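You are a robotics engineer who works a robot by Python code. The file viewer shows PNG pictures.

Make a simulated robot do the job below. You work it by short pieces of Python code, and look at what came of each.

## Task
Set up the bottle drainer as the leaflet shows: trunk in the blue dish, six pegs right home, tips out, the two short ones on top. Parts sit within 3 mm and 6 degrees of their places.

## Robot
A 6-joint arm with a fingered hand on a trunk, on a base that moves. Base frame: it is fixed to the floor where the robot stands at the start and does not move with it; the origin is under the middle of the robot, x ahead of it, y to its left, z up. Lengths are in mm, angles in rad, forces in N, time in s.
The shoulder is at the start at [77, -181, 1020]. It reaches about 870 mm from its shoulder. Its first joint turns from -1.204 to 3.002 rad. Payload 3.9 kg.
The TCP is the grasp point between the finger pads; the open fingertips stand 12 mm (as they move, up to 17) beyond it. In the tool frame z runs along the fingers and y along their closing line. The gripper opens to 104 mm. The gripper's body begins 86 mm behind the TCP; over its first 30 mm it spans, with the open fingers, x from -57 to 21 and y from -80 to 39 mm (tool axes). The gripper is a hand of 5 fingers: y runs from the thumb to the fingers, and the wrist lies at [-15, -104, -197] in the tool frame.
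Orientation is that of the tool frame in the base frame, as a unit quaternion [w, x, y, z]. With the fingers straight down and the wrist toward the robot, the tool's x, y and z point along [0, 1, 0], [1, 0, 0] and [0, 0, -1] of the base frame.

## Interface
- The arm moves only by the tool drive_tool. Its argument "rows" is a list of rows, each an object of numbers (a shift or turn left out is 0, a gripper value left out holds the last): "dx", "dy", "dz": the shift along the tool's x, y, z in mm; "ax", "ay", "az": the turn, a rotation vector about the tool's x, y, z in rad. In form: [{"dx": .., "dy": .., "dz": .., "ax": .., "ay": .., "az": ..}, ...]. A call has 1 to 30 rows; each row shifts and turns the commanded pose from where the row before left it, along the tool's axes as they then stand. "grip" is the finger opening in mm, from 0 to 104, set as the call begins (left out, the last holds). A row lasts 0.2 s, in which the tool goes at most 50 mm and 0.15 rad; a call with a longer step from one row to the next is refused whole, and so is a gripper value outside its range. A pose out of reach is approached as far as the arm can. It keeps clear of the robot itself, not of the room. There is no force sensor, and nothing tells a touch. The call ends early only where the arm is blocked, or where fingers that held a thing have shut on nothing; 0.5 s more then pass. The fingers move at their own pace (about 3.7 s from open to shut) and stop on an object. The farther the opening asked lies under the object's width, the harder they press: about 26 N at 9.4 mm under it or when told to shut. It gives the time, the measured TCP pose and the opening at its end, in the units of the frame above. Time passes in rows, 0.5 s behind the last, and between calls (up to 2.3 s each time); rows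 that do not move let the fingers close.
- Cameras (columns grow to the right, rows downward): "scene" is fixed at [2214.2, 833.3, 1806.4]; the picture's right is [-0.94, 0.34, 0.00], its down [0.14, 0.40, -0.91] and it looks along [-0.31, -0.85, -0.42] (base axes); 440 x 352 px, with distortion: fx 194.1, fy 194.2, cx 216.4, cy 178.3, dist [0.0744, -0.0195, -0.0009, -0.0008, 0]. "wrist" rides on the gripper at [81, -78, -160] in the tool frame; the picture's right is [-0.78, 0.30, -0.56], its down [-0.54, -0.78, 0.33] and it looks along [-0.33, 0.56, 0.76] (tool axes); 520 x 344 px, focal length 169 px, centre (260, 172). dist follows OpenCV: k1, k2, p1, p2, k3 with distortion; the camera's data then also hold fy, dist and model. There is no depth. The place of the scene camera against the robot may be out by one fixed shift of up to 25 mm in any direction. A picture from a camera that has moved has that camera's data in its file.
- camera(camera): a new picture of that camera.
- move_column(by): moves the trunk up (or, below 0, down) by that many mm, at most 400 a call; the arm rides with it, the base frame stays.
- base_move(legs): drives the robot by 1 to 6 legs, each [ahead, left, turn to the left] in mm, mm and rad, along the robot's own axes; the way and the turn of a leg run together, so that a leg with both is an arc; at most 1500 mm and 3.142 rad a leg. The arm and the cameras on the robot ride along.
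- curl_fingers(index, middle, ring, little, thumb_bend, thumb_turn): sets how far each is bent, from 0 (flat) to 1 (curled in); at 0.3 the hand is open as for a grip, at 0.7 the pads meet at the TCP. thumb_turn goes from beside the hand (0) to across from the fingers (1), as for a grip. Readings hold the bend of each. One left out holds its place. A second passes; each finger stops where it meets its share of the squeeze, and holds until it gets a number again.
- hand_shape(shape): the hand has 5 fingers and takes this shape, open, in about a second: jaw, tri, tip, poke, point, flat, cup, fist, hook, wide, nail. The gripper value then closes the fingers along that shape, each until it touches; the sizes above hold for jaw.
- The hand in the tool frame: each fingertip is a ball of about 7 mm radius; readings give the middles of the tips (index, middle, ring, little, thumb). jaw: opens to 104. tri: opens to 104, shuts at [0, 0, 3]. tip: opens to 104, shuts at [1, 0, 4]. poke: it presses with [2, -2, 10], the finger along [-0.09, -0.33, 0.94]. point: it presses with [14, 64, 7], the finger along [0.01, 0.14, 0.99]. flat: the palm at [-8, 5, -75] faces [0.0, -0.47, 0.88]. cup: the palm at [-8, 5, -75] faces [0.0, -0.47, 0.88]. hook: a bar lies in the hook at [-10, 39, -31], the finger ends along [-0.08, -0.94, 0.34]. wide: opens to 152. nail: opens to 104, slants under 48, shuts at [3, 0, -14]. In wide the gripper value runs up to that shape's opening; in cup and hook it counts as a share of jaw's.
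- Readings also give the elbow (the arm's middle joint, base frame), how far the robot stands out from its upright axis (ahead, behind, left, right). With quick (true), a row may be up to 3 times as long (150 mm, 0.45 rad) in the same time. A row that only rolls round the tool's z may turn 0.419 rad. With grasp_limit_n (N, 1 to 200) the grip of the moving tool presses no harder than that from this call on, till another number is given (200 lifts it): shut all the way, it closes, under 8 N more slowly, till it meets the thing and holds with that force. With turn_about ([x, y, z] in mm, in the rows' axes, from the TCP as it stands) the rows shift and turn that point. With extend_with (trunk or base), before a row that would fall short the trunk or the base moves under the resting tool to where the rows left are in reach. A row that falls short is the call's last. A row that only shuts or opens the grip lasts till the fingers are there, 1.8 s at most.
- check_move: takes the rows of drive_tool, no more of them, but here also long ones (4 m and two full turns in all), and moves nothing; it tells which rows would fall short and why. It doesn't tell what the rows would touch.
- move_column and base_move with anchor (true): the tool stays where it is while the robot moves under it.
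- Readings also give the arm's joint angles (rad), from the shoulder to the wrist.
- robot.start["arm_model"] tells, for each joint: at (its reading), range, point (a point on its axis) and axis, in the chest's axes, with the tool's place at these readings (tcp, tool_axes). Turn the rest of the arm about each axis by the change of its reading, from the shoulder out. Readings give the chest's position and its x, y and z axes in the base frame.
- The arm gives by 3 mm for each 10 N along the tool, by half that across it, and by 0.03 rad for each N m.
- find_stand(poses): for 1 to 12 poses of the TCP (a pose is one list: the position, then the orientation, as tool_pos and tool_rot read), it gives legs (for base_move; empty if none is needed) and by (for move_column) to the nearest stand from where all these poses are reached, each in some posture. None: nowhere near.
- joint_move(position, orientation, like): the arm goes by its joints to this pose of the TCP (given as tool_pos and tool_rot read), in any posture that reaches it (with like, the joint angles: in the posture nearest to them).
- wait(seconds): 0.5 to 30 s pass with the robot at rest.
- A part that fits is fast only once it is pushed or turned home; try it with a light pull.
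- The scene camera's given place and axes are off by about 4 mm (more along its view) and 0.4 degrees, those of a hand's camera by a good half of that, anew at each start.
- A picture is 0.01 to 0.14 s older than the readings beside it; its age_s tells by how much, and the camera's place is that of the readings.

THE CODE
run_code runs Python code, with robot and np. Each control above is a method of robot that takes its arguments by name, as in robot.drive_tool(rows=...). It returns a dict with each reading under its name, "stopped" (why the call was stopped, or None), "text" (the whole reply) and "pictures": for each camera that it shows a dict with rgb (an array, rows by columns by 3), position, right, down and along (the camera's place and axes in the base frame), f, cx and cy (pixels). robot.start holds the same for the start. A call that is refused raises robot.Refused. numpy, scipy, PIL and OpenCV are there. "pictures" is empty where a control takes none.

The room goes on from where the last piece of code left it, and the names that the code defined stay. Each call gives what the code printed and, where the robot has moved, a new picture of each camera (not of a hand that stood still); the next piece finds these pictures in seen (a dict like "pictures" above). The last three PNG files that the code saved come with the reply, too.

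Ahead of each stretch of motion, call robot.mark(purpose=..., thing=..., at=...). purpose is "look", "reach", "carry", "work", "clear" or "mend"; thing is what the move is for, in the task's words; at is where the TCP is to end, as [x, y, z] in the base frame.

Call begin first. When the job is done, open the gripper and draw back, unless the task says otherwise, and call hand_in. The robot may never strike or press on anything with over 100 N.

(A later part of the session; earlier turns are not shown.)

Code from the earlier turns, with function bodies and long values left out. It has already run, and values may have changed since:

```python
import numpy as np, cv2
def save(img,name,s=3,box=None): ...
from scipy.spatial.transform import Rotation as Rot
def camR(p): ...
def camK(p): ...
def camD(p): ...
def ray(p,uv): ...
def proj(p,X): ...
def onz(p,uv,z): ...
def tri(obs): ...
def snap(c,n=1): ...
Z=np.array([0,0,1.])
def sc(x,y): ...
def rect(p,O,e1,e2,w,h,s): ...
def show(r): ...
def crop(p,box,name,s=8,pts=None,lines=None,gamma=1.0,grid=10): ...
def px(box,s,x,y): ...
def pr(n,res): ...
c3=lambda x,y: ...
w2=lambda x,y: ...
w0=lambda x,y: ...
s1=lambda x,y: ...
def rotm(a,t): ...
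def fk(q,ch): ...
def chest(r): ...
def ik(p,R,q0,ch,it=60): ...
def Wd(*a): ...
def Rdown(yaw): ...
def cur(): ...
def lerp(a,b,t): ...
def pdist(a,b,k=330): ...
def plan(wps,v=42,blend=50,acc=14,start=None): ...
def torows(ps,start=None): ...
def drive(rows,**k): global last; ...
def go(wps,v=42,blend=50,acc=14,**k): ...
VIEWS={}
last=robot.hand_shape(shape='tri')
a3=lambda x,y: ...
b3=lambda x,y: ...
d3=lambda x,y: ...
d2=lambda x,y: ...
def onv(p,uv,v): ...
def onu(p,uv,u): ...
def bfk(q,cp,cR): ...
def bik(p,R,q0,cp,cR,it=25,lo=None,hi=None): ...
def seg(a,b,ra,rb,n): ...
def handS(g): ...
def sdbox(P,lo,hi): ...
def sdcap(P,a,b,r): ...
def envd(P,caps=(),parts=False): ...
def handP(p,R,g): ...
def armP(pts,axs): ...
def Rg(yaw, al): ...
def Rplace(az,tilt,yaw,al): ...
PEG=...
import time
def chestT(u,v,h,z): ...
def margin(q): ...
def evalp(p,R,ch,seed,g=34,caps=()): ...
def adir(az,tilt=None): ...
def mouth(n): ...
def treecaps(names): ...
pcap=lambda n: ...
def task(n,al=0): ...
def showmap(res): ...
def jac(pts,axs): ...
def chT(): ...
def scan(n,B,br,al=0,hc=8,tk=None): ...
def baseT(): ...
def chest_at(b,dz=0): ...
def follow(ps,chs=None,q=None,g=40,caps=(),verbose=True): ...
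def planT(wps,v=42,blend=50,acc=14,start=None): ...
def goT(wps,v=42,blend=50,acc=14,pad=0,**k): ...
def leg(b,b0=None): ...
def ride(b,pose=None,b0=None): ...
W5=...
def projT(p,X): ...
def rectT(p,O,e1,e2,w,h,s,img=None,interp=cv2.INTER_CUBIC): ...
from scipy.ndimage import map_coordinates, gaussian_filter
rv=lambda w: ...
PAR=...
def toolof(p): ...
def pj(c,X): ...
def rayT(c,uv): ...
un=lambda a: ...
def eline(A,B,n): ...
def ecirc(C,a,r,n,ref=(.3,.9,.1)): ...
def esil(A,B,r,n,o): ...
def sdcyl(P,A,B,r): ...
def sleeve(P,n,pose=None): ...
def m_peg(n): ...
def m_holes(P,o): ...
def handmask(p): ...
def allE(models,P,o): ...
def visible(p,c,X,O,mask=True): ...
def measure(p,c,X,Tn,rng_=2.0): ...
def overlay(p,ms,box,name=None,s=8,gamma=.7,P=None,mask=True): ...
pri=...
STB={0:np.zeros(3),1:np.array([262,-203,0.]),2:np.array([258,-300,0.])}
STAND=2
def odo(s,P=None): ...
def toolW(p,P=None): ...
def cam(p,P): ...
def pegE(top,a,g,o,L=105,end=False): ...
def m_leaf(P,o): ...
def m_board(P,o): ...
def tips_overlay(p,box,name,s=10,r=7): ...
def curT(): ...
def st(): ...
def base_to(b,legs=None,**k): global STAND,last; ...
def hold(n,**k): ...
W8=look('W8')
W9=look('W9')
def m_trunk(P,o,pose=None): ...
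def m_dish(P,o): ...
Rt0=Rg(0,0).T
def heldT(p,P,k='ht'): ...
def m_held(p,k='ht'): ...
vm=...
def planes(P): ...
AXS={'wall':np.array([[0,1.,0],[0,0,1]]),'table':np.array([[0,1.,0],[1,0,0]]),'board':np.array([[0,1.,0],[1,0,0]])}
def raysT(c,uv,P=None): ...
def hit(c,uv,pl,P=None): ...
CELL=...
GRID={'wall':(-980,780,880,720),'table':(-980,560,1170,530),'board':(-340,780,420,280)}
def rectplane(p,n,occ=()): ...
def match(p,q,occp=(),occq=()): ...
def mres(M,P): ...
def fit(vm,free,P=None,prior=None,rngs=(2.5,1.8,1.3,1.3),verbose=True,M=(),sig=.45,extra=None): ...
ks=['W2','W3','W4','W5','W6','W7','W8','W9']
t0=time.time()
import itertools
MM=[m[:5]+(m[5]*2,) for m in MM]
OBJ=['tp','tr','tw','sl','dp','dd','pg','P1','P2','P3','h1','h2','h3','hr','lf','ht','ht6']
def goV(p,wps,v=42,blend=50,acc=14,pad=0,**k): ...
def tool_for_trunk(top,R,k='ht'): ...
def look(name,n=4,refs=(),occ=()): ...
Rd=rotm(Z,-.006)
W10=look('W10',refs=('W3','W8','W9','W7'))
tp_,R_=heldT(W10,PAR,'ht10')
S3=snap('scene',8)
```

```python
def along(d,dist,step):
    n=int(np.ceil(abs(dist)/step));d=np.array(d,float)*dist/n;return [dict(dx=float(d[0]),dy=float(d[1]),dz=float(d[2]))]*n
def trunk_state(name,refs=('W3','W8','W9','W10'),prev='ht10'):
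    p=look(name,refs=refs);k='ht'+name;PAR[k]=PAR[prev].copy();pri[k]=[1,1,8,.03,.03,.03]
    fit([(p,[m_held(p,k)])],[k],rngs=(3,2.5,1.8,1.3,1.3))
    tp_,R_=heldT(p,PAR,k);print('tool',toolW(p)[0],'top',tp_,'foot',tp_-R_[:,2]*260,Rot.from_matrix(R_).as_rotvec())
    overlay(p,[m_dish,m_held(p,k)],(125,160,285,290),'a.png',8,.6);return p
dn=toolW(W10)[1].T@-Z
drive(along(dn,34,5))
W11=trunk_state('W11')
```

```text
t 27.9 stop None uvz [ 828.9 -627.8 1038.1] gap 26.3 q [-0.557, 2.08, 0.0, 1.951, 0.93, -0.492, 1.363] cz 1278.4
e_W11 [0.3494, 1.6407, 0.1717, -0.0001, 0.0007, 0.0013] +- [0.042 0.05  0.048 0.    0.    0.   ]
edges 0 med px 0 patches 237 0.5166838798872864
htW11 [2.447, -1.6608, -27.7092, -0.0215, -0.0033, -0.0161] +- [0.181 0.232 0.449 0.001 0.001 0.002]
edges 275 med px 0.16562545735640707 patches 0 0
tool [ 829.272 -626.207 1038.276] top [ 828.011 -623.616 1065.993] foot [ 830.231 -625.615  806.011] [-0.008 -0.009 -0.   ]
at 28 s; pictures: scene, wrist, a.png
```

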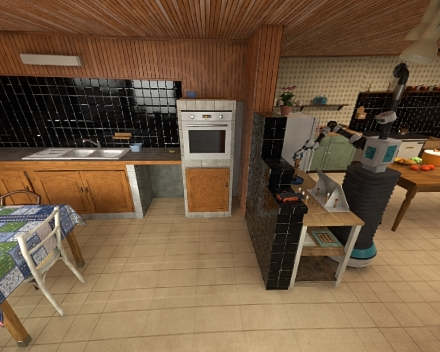

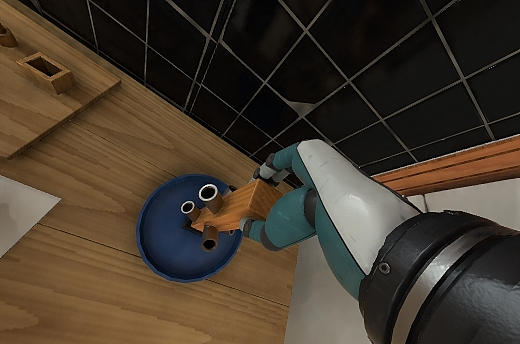

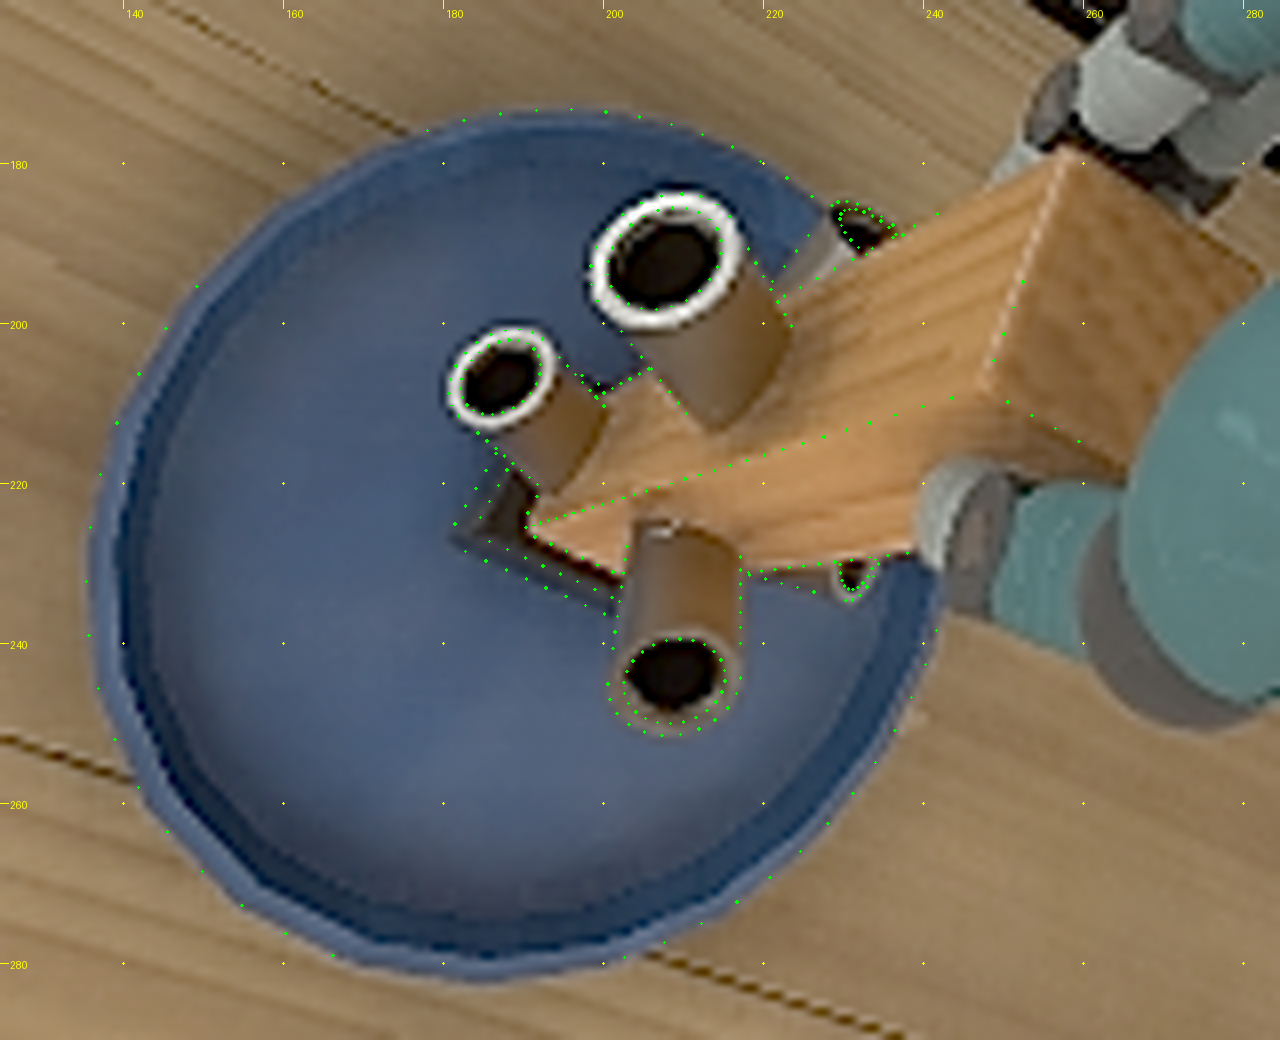

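```python
robot.mark(purpose='work',thing='trunk, pressed home in the blue dish',at=Wd(830,-626,1034).tolist())
drive(along(dn,9,2))
W12=trunk_state('W12',prev='htW11');print(last['fingertips'])
```

```text
t 29.1 stop None uvz [ 828.7 -625.7 1032. ] gap 27.4 q [-0.585, 2.091, 0.0, 1.939, 0.906, -0.475, 1.391] cz 1279.5
e_W12 [0.9181, -0.5543, 0.4295, -0.0017, -0.0007, 0.0003] +- [0.043 0.052 0.051 0.    0.    0.   ]
edges 0 med px 0 patches 233 0.49081598321179454
htW12 [2.0781, -1.9202, -28.446, -0.0243, 0.0024, -0.0098] +- [0.179 0.231 0.436 0.001 0.001 0.002]
edges 275 med px 0.16215736411295836 patches 0 0
tool [ 829.603 -626.299 1032.464] top [ 828.171 -623.968 1060.919] foot [ 830.352 -625.432  800.933] [-0.006 -0.008 -0.007]
[[9.9, 20.7, 3.2], [-7.4, 21.5, 4.2], [-24.8, -3.5, -65.6], [-36.9, -6.3, -70.8], [-1.1, -24.1, 3.6]]
at 29 s; pictures: scene, wrist, a.png
```

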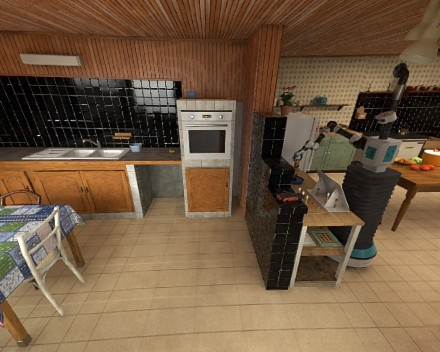

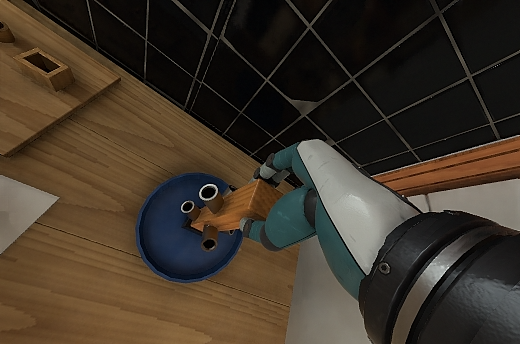

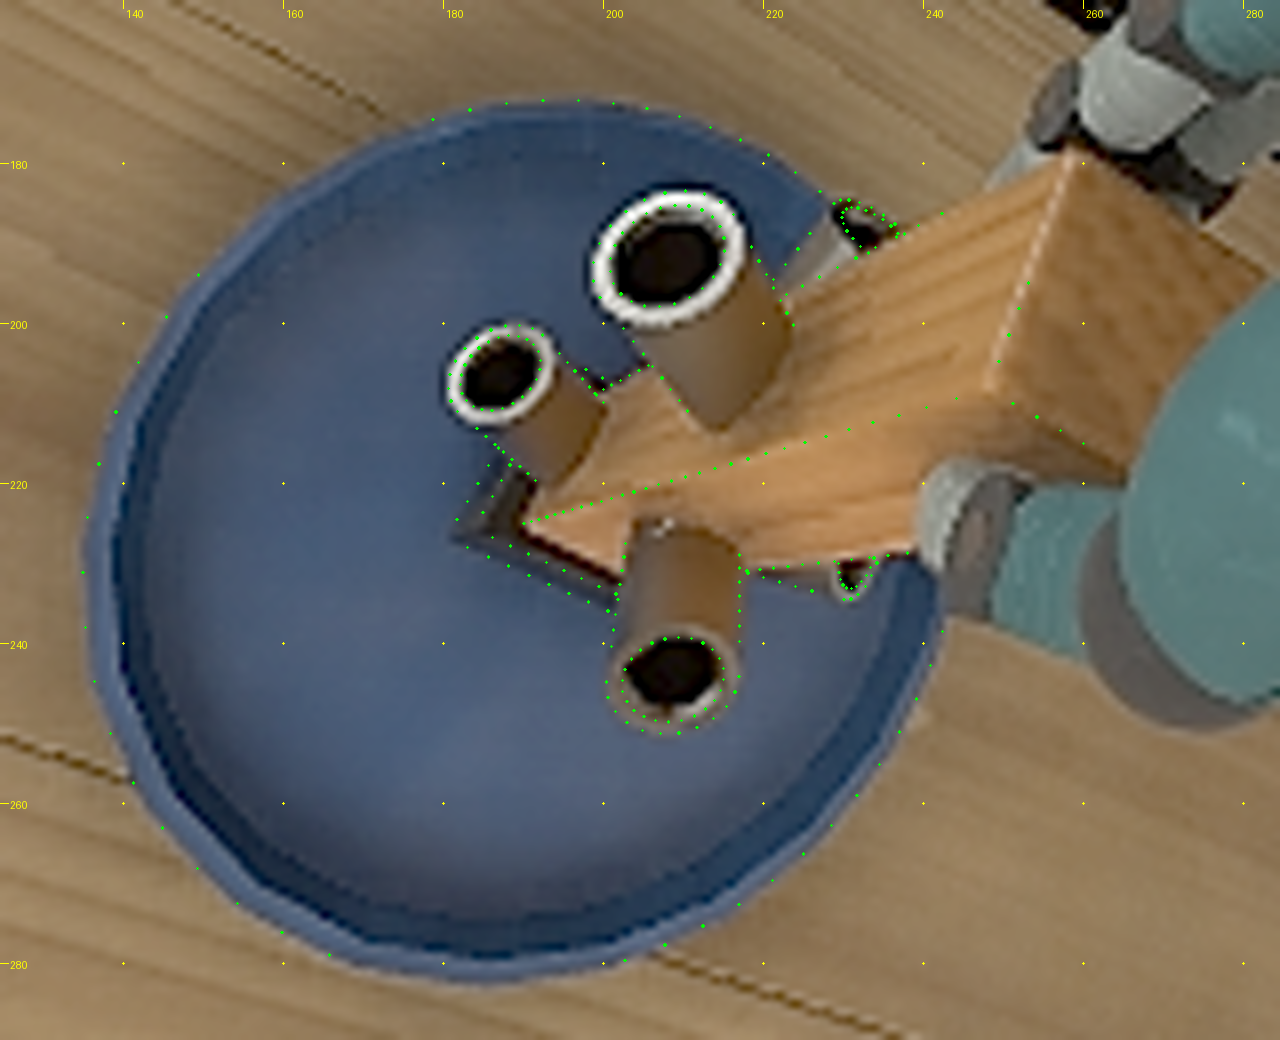

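```python
drive(along(dn,5,1.7))
W13=trunk_state('W13',prev='htW12');print(last['fingertips'])
```

```text
t 30.2 stop None uvz [ 829.8 -626.9 1031.4] gap 27.1 q [-0.593, 2.093, 0.0, 1.93, 0.894, -0.466, 1.4] cz 1279.1
e_W13 [0.0693, 0.5881, 0.159, 0.001, 0.0, -0.0017] +- [0.041 0.051 0.05  0.    0.    0.   ]
edges 0 med px 0 patches 235 0.5032146786676625
htW13 [2.1093, -1.9042, -29.5882, -0.0188, 0.0035, -0.0076] +- [0.179 0.232 0.437 0.001 0.001 0.002]
edges 276 med px 0.16685512042136594 patches 0 0
tool [ 829.916 -626.349 1031.567] top [ 828.398 -623.945 1061.155] foot [ 830.203 -625.432  801.165] [-0.006 -0.007 -0.008]
[[9.9, 20.7, 3.2], [-7.7, 21.3, 3.5], [-24.8, -3.5, -65.6], [-36.9, -6.3, -70.8], [-1.1, -24.1, 3.6]]
at 30 s; pictures: scene, wrist, a.png
```

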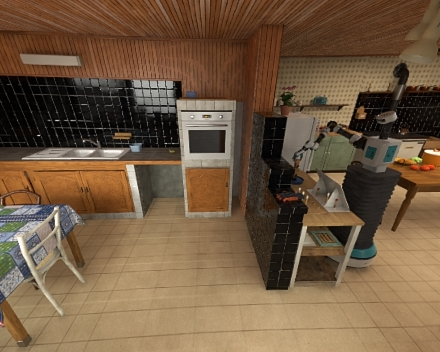

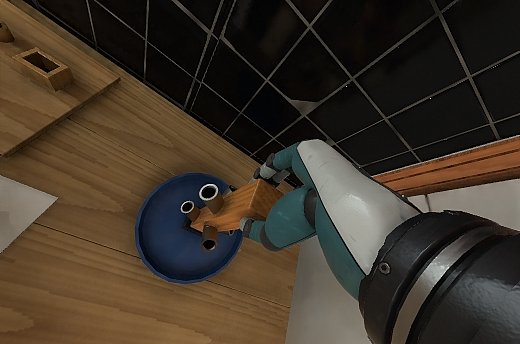

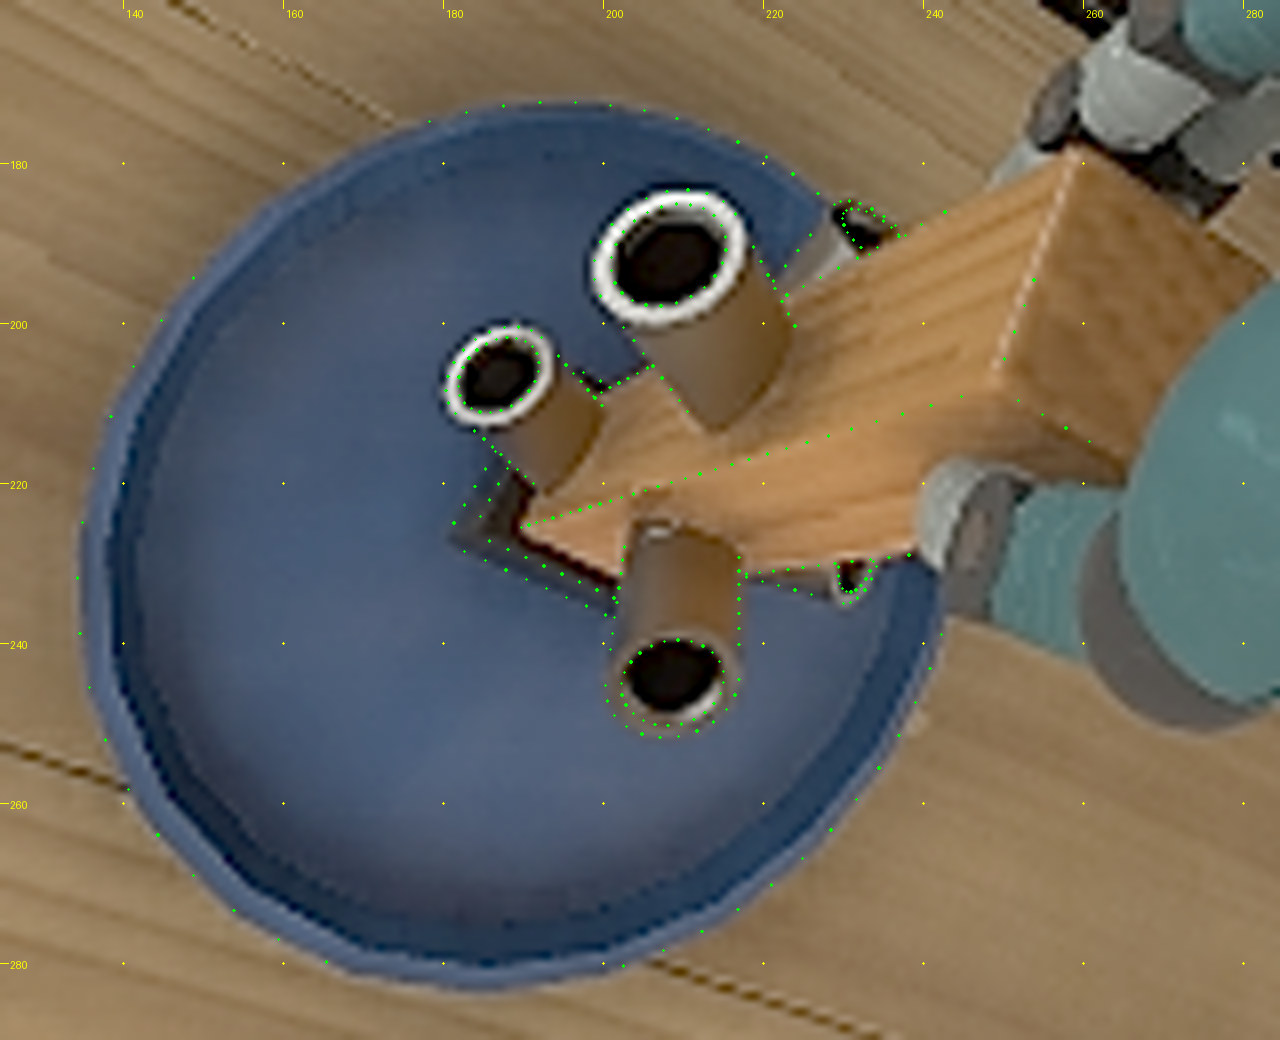

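```python
drive(along(dn,-13,3.3))
W14=trunk_state('W14',prev='htW13');print(last['fingertips'])
Q={k:v.copy() for k,v in PAR.items()}
for p in (W10,W13,W14):
    fit([(p,[m_dish,m_held(p,'ht10' if p is W10 else 'ht'+p['name'])])],['dp'],P=Q)
```

```text
t 31.5 stop None uvz [ 831.  -627.  1036.1] gap 27.8 q [-0.565, 2.089, 0.0, 1.946, 0.934, -0.487, 1.365] cz 1278.8
e_W14 [-1.7914, 0.8524, 0.273, 0.0007, 0.0002, -0.0] +- [0.042 0.051 0.048 0.    0.    0.   ]
edges 0 med px 0 patches 233 0.5653212694913712
htW14 [1.8852, -2.2472, -28.3158, -0.0293, 0.0022, -0.0025] +- [0.183 0.234 0.448 0.001 0.001 0.002]
edges 276 med px 0.1646100547482805 patches 0 0
tool [ 829.21  -626.163 1036.398] top [ 827.498 -624.036 1064.734] foot [ 830.512 -625.467  804.756] [-0.005 -0.012 -0.014]
[[7.9, 21.0, 3.7], [-8.2, 20.9, 3.1], [-24.8, -3.5, -65.6], [-36.9, -6.3, -70.8], [-1.1, -24.1, 3.6]]
dp [829.9297, -624.935, 843.075, -0.0037] +- [0.179 0.199 2.367 0.02 ]
edges 351 med px 0.17499999999733712 patches 0 0
dp [829.8371, -624.7939, 842.7752, -0.0059] +- [0.167 0.195 2.161 0.018]
edges 332 med px 0.16368947327948313 patches 0 0
dp [829.9222, -624.8864, 843.1971, -0.0036] +- [0.172 0.208 2.369 0.019]
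edges 334 med px 0.17499999999335664 patches 0 0
at 31 s; pictures: scene, wrist, a.png
```

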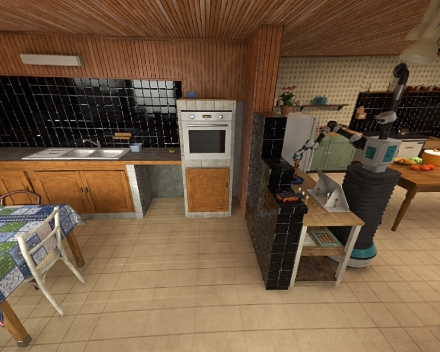

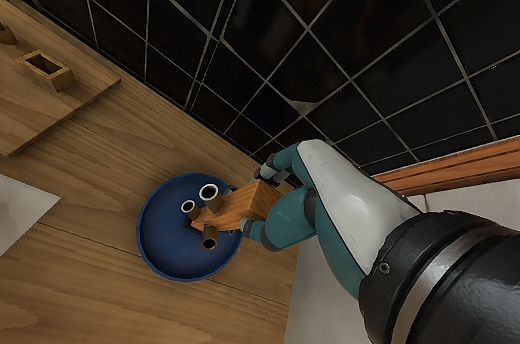

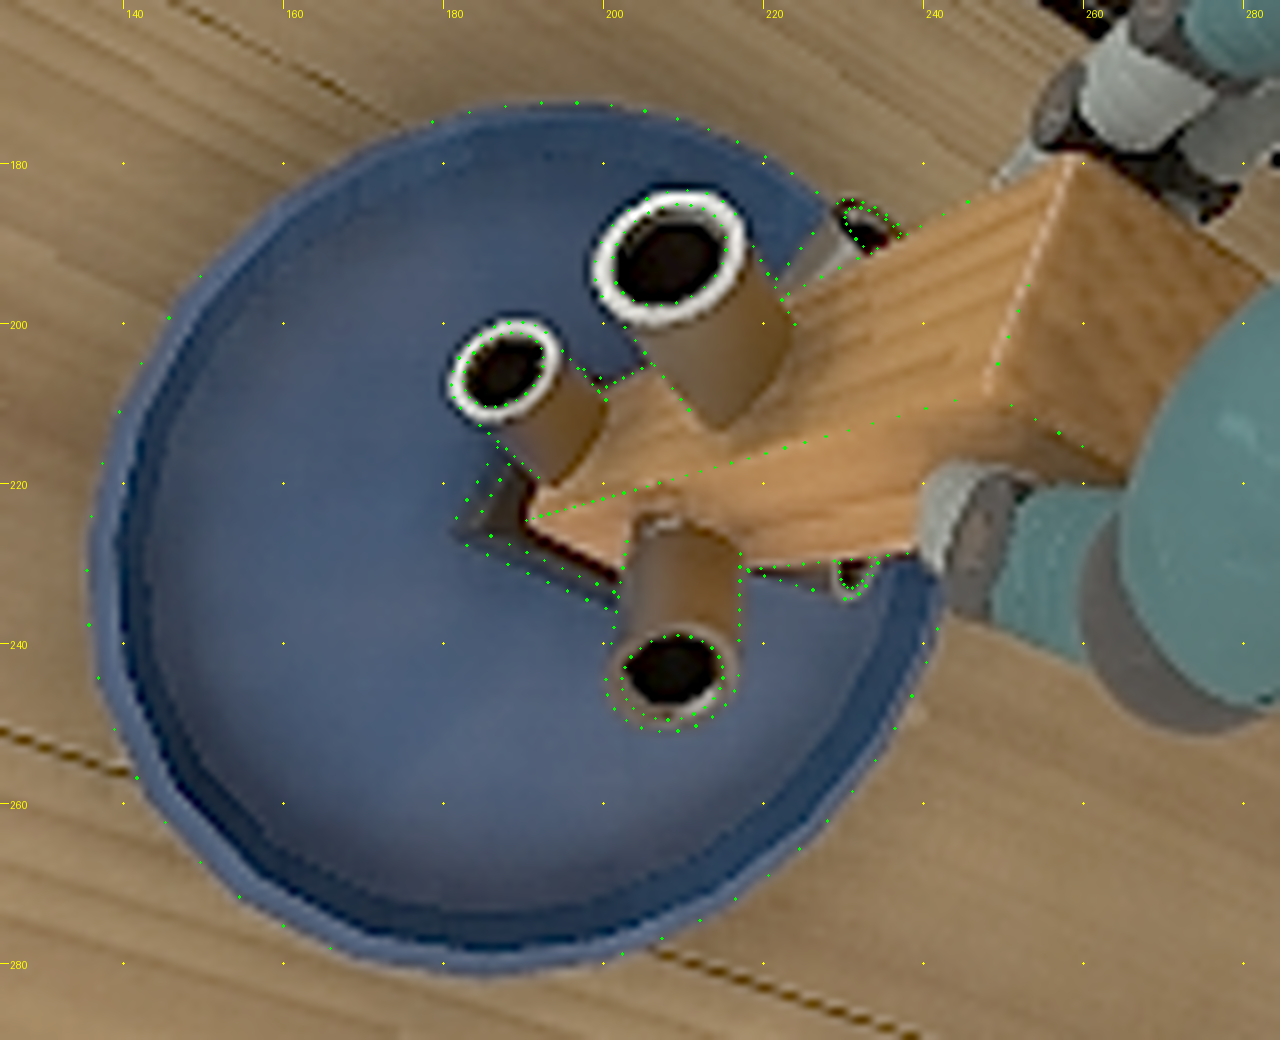

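```python
drive(along(dn,-33,8))
W15=trunk_state('W15',prev='htW14')
c0=np.array([830.0,-625.1])
a=tool_for_trunk(np.r_[c0,1095],Rd,'htW15');b=tool_for_trunk(np.r_[c0,1063],Rd,'htW15');s=toolW(W15)
dn=b[1].T@-Z
drive(torows([a]+[lerp(a,b,t) for t in np.linspace(0,1,7)[1:]],s)+along(dn,17,2.5))
W16=trunk_state('W16',prev='htW15');print('cmd z',b[0][2]-17,last['fingertips'])
```

```text
t 32.8 stop None uvz [ 828.6 -625.7 1069.2] gap 27.7 q [-0.464, 2.101, 0.0, 1.972, 1.089, -0.539, 1.237] cz 1278.8
e_W15 [0.3894, 0.1629, 0.3058, 0.0027, -0.0011, -0.0006] +- [0.037 0.044 0.038 0.    0.    0.   ]
edges 0 med px 0 patches 271 0.488215685137881
htW15 [1.7048, -1.9537, -28.2956, -0.0227, 0.0164, -0.0157] +- [0.179 0.223 0.43  0.001 0.001 0.002]
edges 278 med px 0.16877336419125036 patches 0 0
tool [ 828.983 -625.563 1069.48 ] top [ 827.61  -623.623 1097.794] foot [ 828.467 -621.279  837.806] [ 0.009 -0.003 -0.001]
t 35.8 stop None uvz [ 833.  -628.2 1027.2] gap 28.9 q [-0.618, 2.107, 0.0, 1.915, 0.876, -0.45, 1.422] cz 1277.8
e_W16 [-1.4736, 0.8978, 0.4526, 0.0003, 0.0008, -0.0011] +- [0.041 0.054 0.053 0.    0.    0.   ]
edges 0 med px 0 patches 226 0.5451904104152481
htW16 [2.0409, -2.2679, -32.6774, -0.0173, 0.0136, -0.0139] +- [0.182 0.243 0.447 0.001 0.001 0.002]
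edges 273 med px 0.1740835583978677 patches 0 0
tool [ 831.525 -627.302 1027.636] top [ 829.693 -624.66  1060.298] foot [ 830.998 -625.665  800.303] [-0.004 -0.005 -0.001]
cmd z 1017.6996865638523 [[8.8, 20.4, 4.3], [-8.3, 21.2, 3.5], [-24.8, -3.5, -65.6], [-36.9, -6.3, -70.8], [1.2, -23.5, 2.4]]
at 36 s; pictures: scene, wrist, a.png
```

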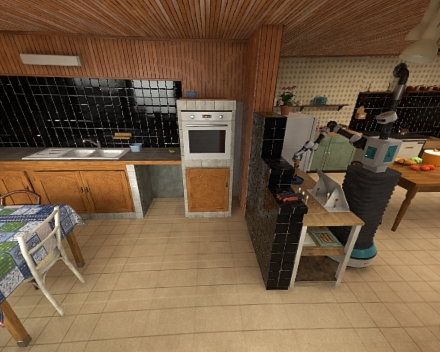

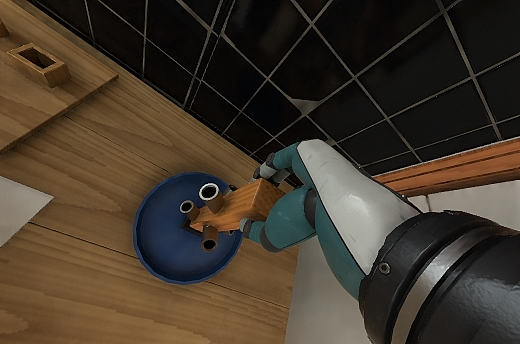

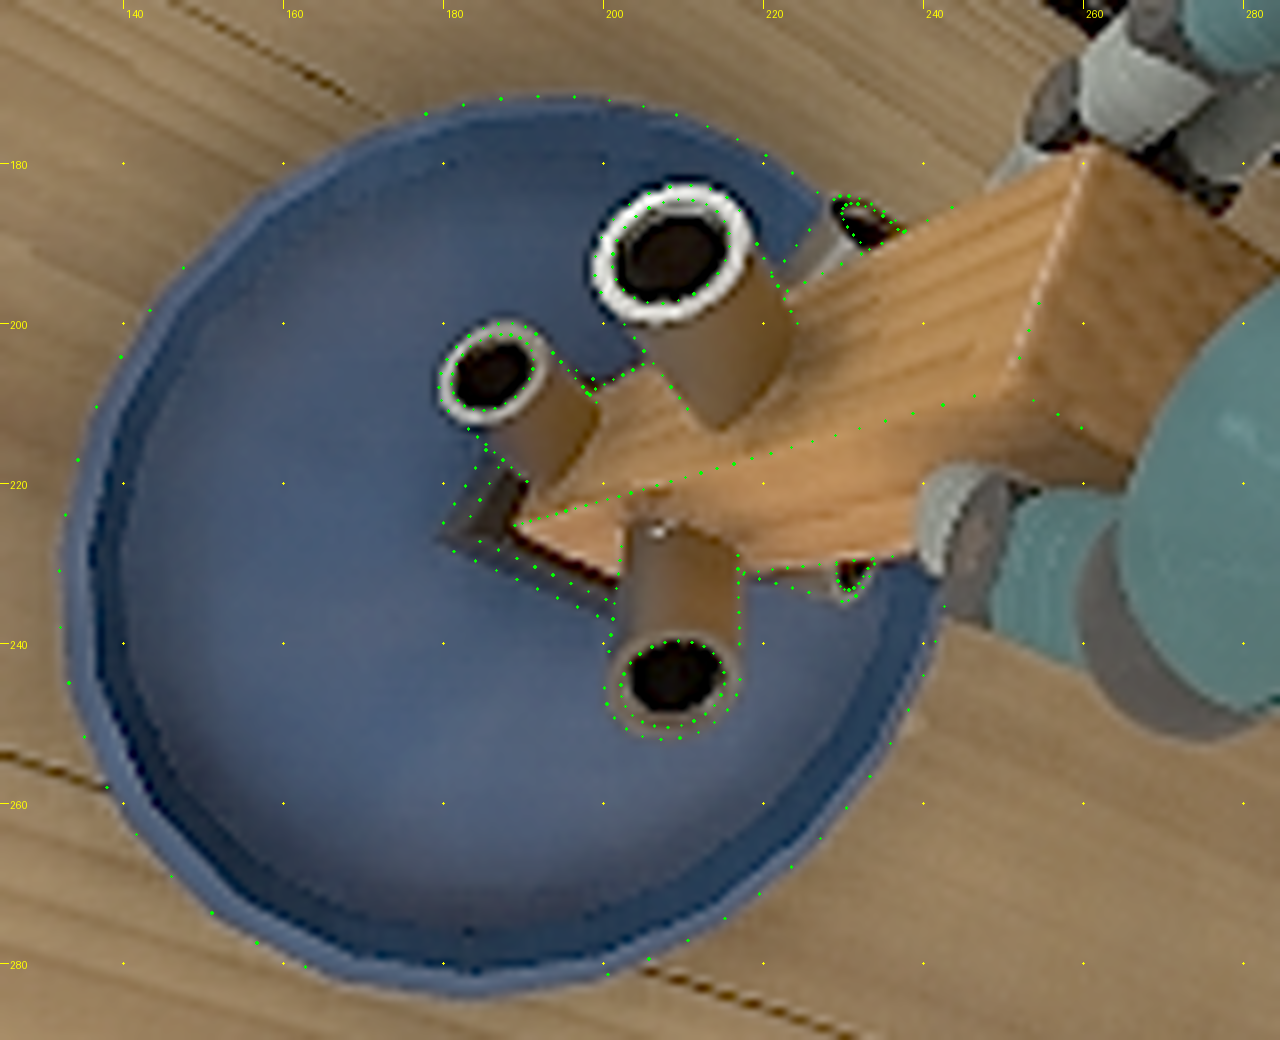

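```python
drive(along(dn,-15.5,3.9))
W17=trunk_state('W17',prev='htW16');print('cmd z',b[0][2]-17+15.5,last['fingertips'])
```

```text
t 37.1 stop None uvz [ 831.9 -628.  1032.3] gap 27.5 q [-0.586, 2.103, 0.0, 1.932, 0.922, -0.473, 1.381] cz 1277.8
e_W17 [-0.1151, -0.018, 0.8034, 0.0009, 0.0008, 0.0001] +- [0.043 0.053 0.052 0.    0.    0.   ]
edges 0 med px 0 patches 229 0.49577624750036775
htW17 [1.9616, -2.0028, -31.8892, -0.0192, 0.0174, 0.0007] +- [0.179 0.234 0.43  0.001 0.001 0.002]
edges 273 med px 0.15506503811013891 patches 0 0
tool [ 831.8   -628.004 1033.128] top [ 830.461 -625.52  1065.016] foot [ 830.378 -625.075  805.016] [ 0.002  0.    -0.017]
cmd z 1033.1996865638523 [[10.1, 21.3, 4.0], [-8.8, 21.3, 2.6], [-24.8, -3.5, -65.6], [-36.9, -6.3, -70.8], [1.2, -23.5, 2.4]]
at 37 s; pictures: scene, wrist, a.png
```

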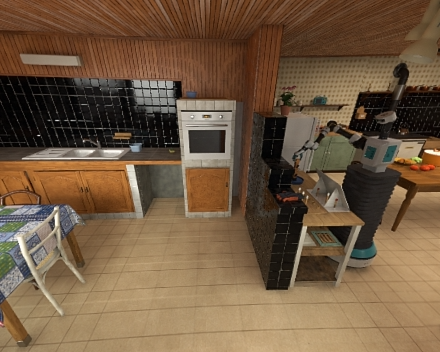

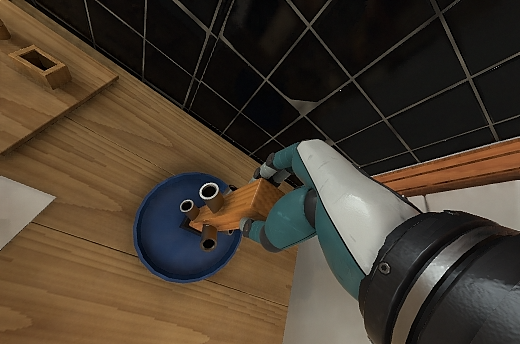

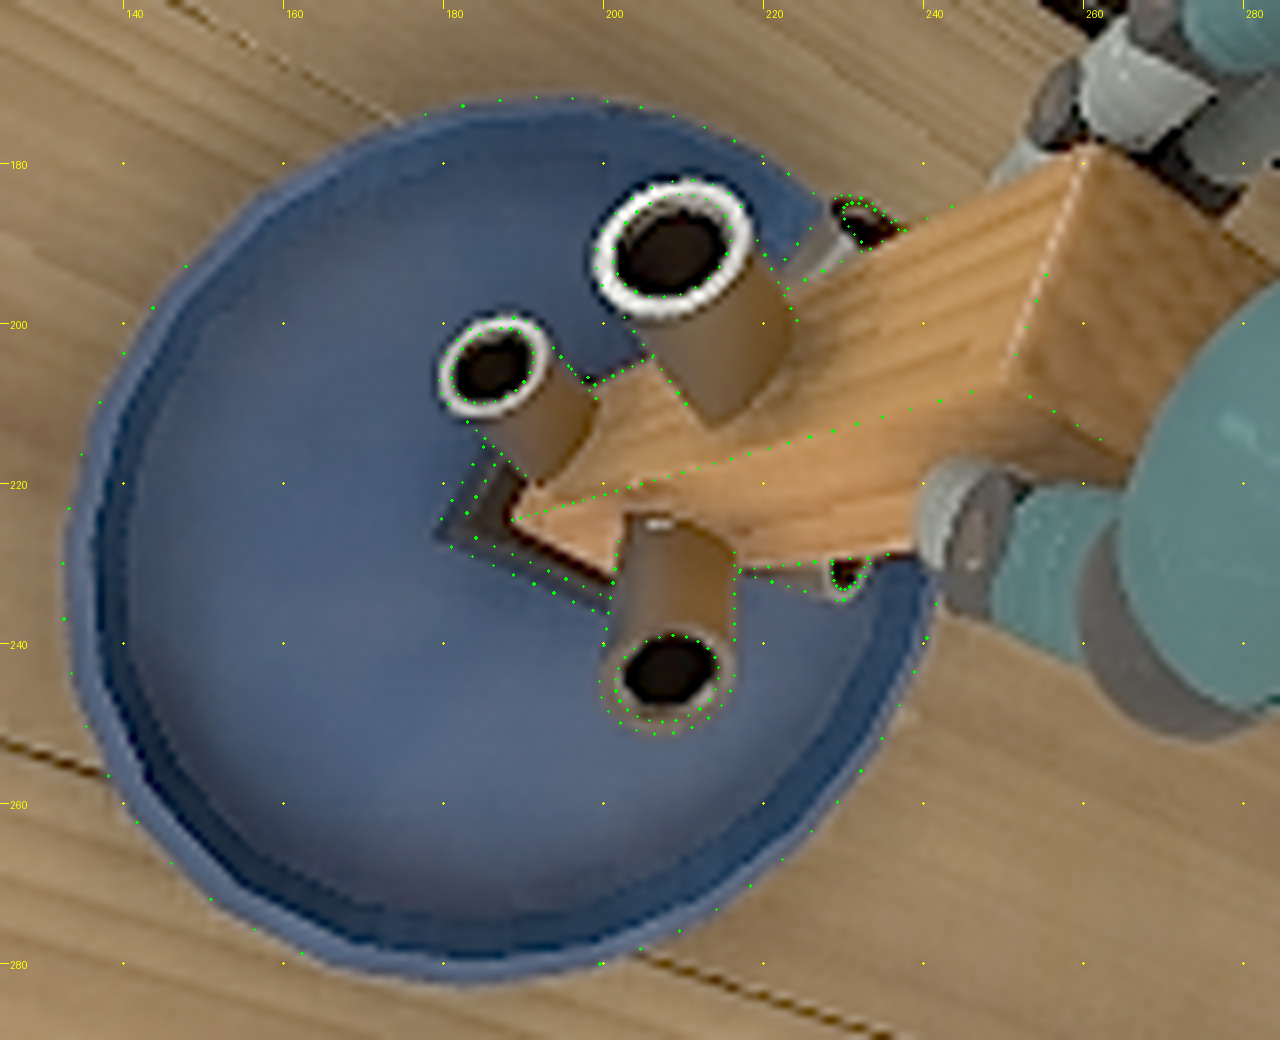

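```python
drive(along(dn,9,3))
W18=trunk_state('W18',prev='htW17')
robot.mark(purpose='clear',thing='trunk',at=Wd(831,-628,1125).tolist())
hold(1,grip=52)
s=curT();goT([(np.r_[s[0][:2],1125],s[1])],v=36,acc=10)
PAR['tp']=np.array([830,-625,1060.8]);PAR['tr']=np.zeros(3)
TREE=[(np.array([830,-625,800]),np.array([830,-625,1065]),58)]
W19=look('W19',refs=('W3','W8','W9','W10'),occ=TREE)
fit([(W19,[m_trunk,m_dish])],['tp','tr'])
overlay(W19,[m_trunk,m_dish],(125,160,285,290),'a.png',8,.6)
DC=np.array([830,-625,0.]);TILT=40
SL={'lowL':(90,887.5),'lowR':(-90,887.5),'midF':(180,943.3),'midB':(0,943.3),'topL':(90,999.6),'topR':(-90,999.6)}
PEG.update({'P1':(970,-27,910),'P2':(970,-102,910),'P3':(970,-177,910)})
def best(n,B,al=0,k=8,tk=None,br='up'):
    Ys,S,Q=scan(n,B,br,al,tk=tk);o=np.dstack(np.unravel_index(np.argsort(-S.ravel()),S.shape))[0][:k]
    for i,j in o: print(n,B[i],Ys[j],round(S[i,j],2),Q[i,j].round(2))
for n in ('P3','P2','P1','lowL','lowR'): best(n,[(259,-299,h,1200) for h in range(0,91,5)],k=7)
```

```text
t 38.0 stop None uvz [ 832.4 -628.5 1028.1] gap 27.5 q [-0.609, 2.108, 0.0, 1.922, 0.894, -0.459, 1.408] cz 1277.3
e_W18 [-0.603, 1.0521, 0.557, 0.0013, 0.0002, 0.0007] +- [0.041 0.053 0.053 0.    0.    0.   ]
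edges 0 med px 0 patches 226 0.5718794848934521
htW18 [1.6268, -1.9637, -31.9686, -0.0176, 0.0168, -0.0072] +- [0.18  0.236 0.431 0.001 0.001 0.002]
edges 272 med px 0.15265195747263602 patches 0 0
tool [ 831.837 -627.492 1028.643] top [ 830.483 -625.286 1060.609] foot [ 830.375 -625.446  800.609] [-0.001  0.    -0.009]
t 39.3 stop None uvz [ 831.8 -630.  1024.4] gap 52.3 q [-0.616, 2.105, 0.0, 1.92, 0.885, -0.456, 1.415] cz 1278.3
t 41.0 stop None uvz [ 832.1 -630.3 1125.8] gap 52.3 q [-0.335, 2.173, 0.0, 1.962, 1.356, -0.586, 1.045] cz 1278.3
e_W19 [-0.1116, 0.7846, 0.6534, 0.003, 0.0019, -0.0001] +- [0.053 0.054 0.041 0.    0.    0.   ]
edges 0 med px 0 patches 234 0.5489784475577555
tp [830.0637, -625.1147, 1059.5768] +- [0.223 0.231 0.658]
tr [0.0005, -0.0014, -0.0133] +- [0.002 0.001 0.002]
edges 402 med px 0.1901948015581414 patches 0 0
P3 (259, -299, 70, 1200) -75 2.46 [-0.86  2.23  0.    1.44  1.9  -1.24  2.64]
P3 (259, -299, 70, 1200) -60 2.18 [-0.73  2.1   0.    1.6   1.58 -1.24  2.59]
P3 (259, -299, 55, 1200) 30 1.96 [-0.68  1.99  0.    1.74  0.74 -0.43  1.61]
P3 (259, -299, 65, 1200) -60 1.94 [-0.86  2.33  0.    1.55  1.76 -1.1   2.55]
P3 (259, -299, 50, 1200) 15 1.82 [-0.82  2.3   0.    1.71  0.75 -0.45  2.06]
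P3 (259, -299, 50, 1200) 30 1.77 [-0.81  2.22  0.    1.66  0.63 -0.28  1.87]
P3 (259, -299, 55, 1200) 15 1.63 [-0.71  2.08  0.    1.77  0.76 -0.58  1.9 ]
P2 (259, -299, 60, 1200) 30 2.18 [-0.76  2.11  0.    1.67  0.76 -0.4   1.77]
P2 (259, -299, 75, 1200) -60 2.18 [-0.86  2.23  0.    1.44  1.8  -1.18  2.54]
P2 (259, -299, 80, 1200) -75 2.13 [-0.86  2.13  0.    1.32  1.94 -1.31  2.62]
P2 (259, -299, 55, 1200) 30 1.91 [-0.87  2.3   0.    1.6   0.7  -0.28  1.96]
P2 (259, -299, 60, 1200) 15 1.75 [-0.79  2.2   0.    1.7   0.85 -0.55  2.01]
P2 (259, -299, 80, 1200) -60 1.69 [-0.69  1.98  0.    1.5   1.59 -1.34  2.58]
P2 (259, -299, 75, 1200) -45 1.61 [-0.73  2.08  0.    1.6   1.48 -1.18  2.48]
P1 (259, -299, 65, 1200) 30 2.28 [-0.84  2.21  0.    1.57  0.86 -0.36  1.85]
P1 (259, -299, 85, 1200) -60 2.13 [-0.89  2.14  0.    1.28  1.87 -1.24  2.49]
P1 (259, -299, 70, 1200) 30 2.1 [-0.71  2.    0.    1.63  0.87 -0.5   1.68]
P1 (259, -299, 70, 1200) 45 1.86 [-0.67  1.94  0.    1.6   0.97 -0.34  1.3 ]
P1 (259, -299, 65, 1200) 15 1.78 [-0.87  2.31  0.    1.59  1.   -0.51  2.03]
P1 (259, -299, 70, 1200) 15 1.67 [-0.76  2.1   0.    1.64  0.95 -0.63  1.94]
P1 (259, -299, 80, 1200) -45 1.63 [-0.88  2.22  0.    1.41  1.72 -1.1   2.41]
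lowL (259, -299, 45, 1200) 165 2.27 [-0.64  2.11  0.    1.55  2.25 -1.62 -1.94]
lowL (259, -299, 40, 1200) 135 2.12 [-0.52  2.12  0.    1.63  2.25 -1.39 -1.51]
lowL (259, -299, 45, 1200) -180 2.03 [-0.76  2.22  0.    1.53  2.28 -1.65 -2.18]
lowL (259, -299, 30, 1200) 75 1.88 [-0.31  2.    0.    2.02  1.58 -1.   -0.25]
lowL (259, -299, 35, 1200) 105 1.77 [-0.37  2.06  0.    1.81  2.02 -1.16 -0.95]
lowL (259, -299, 25, 1200) 45 1.66 [-0.44  2.12  0.    2.16  1.08 -0.92  0.59]
lowL (259, -299, 40, 1200) 150 1.56 [-0.69  2.26  0.    1.53  2.39 -1.44 -1.81]
lowR (259, -299, 10, 1200) -75 1.82 [-0.69  2.28  0.    1.35  2.52 -0.79  1.26]
lowR (259, -299, 15, 1200) -90 1.72 [-0.63  2.17  0.    1.31  2.39 -1.01  1.54]
lowR (259, -299, 15, 1200) -105 1.71 [-0.82  2.3   0.    1.1   2.63 -1.19  1.6 ]
lowR (259, -299, 10, 1200) -90 1.54 [-0.81  2.38  0.    1.19  2.66 -0.98  1.39]
lowR (259, -299, 5, 1200) 0 1.48 [-0.97  2.26  0.    0.93 -2.49 -0.97 -0.88]
lowR (259, -299, 20, 1200) -105 1.47 [-0.61  2.08  0.    1.21  2.36 -1.23  1.74]
lowR (259, -299, 15, 1200) -75 1.32 [-0.44  1.98  0.    1.47  2.09 -0.92  1.49]
at 41 s; pictures: scene, wrist, a.png
```

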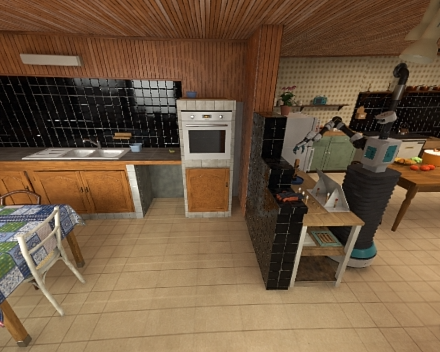

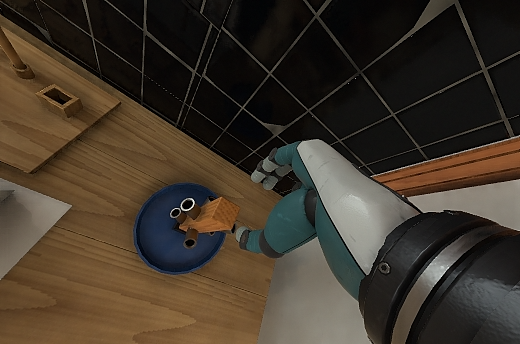

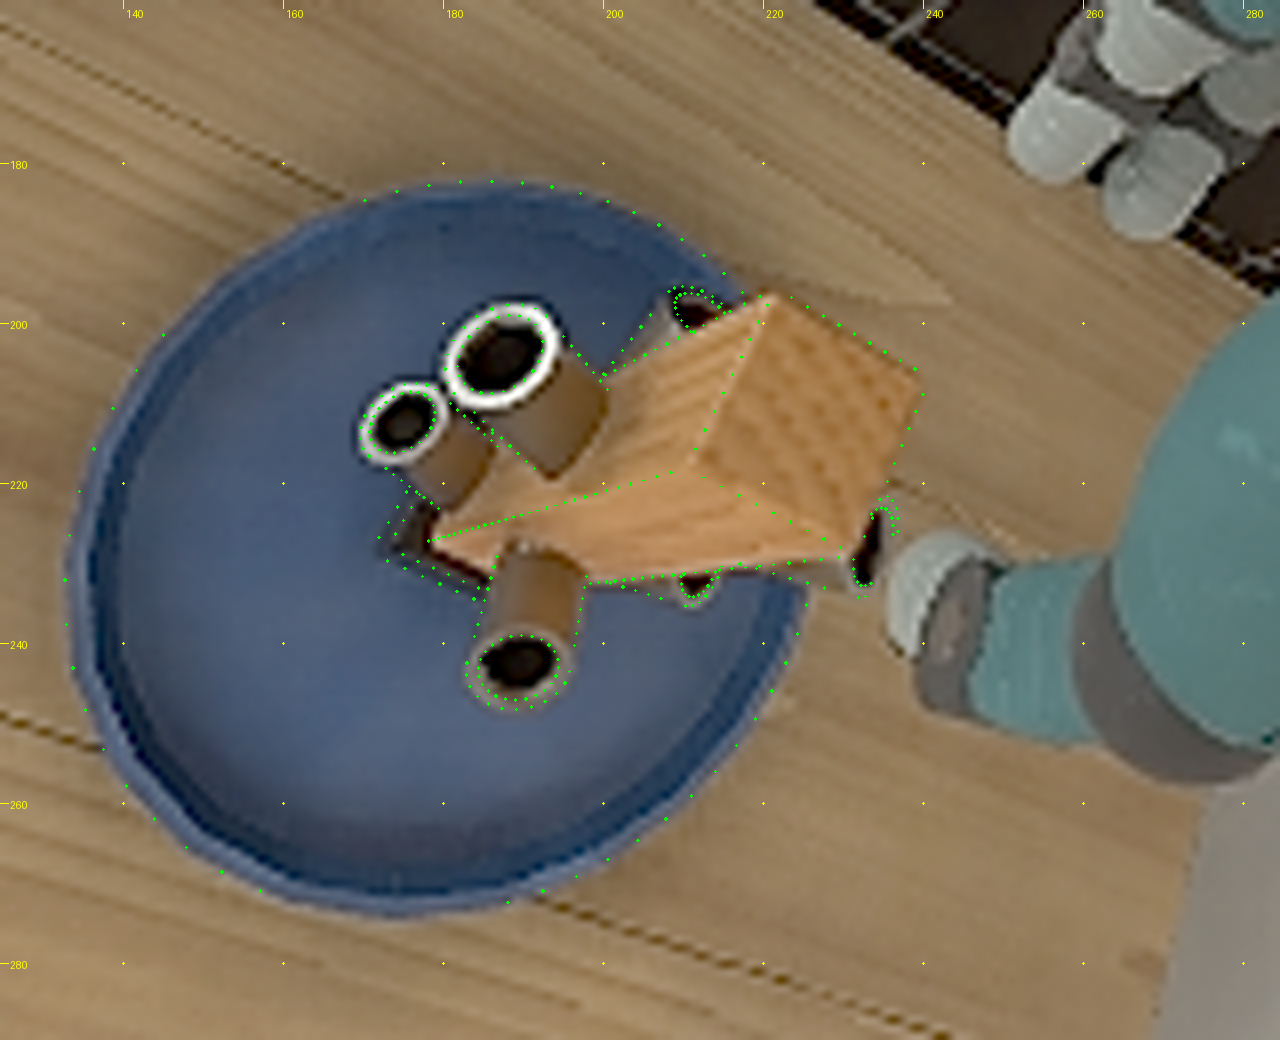

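```python
def pegpose(n,yaw,al=0,depth=27,dz=0):
    top=PAR[n][:3];R=Rg(yaw,al);return top-Z*(depth+3.5-dz)-R@[0,1.2,3.5],R
b3_=np.r_[baseT()[:2],53.]
s=ride(b3_);print(s[0])
r=follow([(s[0]-Z*78*t,s[1]) for t in np.linspace(0,1,5)],[chest_at(b3_,-78*t) for t in np.linspace(0,1,5)])
r=follow(planT([pegpose('P3',20,dz=55),pegpose('P3',20)],start=(s[0]-Z*78,s[1])),chest_at(b3_,-78),r['q'])
if r['err']<.005 and r['sig']>.1 and r['arm']>30:
    robot.mark(purpose='reach',thing='first long peg',at=Wd(pegpose('P3',20)[0]).tolist())
    base_to(b3_)
    last=robot.move_column(by=-78);st();print(last['chest position'],last['stands out'])
    W20=look('W20',refs=('W3','W4','W5','W7'),occ=TREE)
    follow(planT([pegpose('P3',20,dz=55),pegpose('P3',20)]))
    save(W20['rgb'],'a.png',3)
```

```text
[ 906.837 -161.744 1125.839]
{'err': 0.0, 'marg': 0.398, 'sig': 0.249, 'arm': 130.323, 'hand': 86.775, 'dq': 0.047} q [-0.16  2.04  0.    2.02  1.3  -0.71  1.01]
{'err': 0.0, 'marg': 0.408, 'sig': 0.253, 'arm': 53.981, 'hand': 34.713, 'dq': 0.219} q [-0.74  2.14  0.    1.75  0.72 -0.49  1.9 ]
t 43.2 stop None uvz [ 907.  -158.9 1126.6] gap 52.3 q [-0.335, 2.175, 0.0, 1.962, 1.358, -0.588, 1.044] cz 1277.6
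base [ 260.7 -300.    52.8]
t 44.9 stop None uvz [ 907.6 -162.5 1049.6] gap 52.3 q [-0.218, 2.103, 0.0, 2.004, 1.337, -0.668, 1.019] cz 1198.4
[145.7, -373.3, 1198.4] [567.0, 300.0, 284.0, 549.0]
e_W20 [-0.6246, 1.1161, 0.9777, 0.0013, 0.001, -0.0002] +- [0.326 0.271 0.197 0.001 0.001 0.   ]
edges 0 med px 0 patches 57 0.3440357180355593
{'err': 0.0, 'marg': 0.357, 'sig': 0.264, 'arm': 54.39, 'hand': 34.713, 'dq': 0.221} q [-0.79  2.18  0.    1.72  0.74 -0.46  1.91]
at 45 s; pictures: scene, wrist, a.png
```

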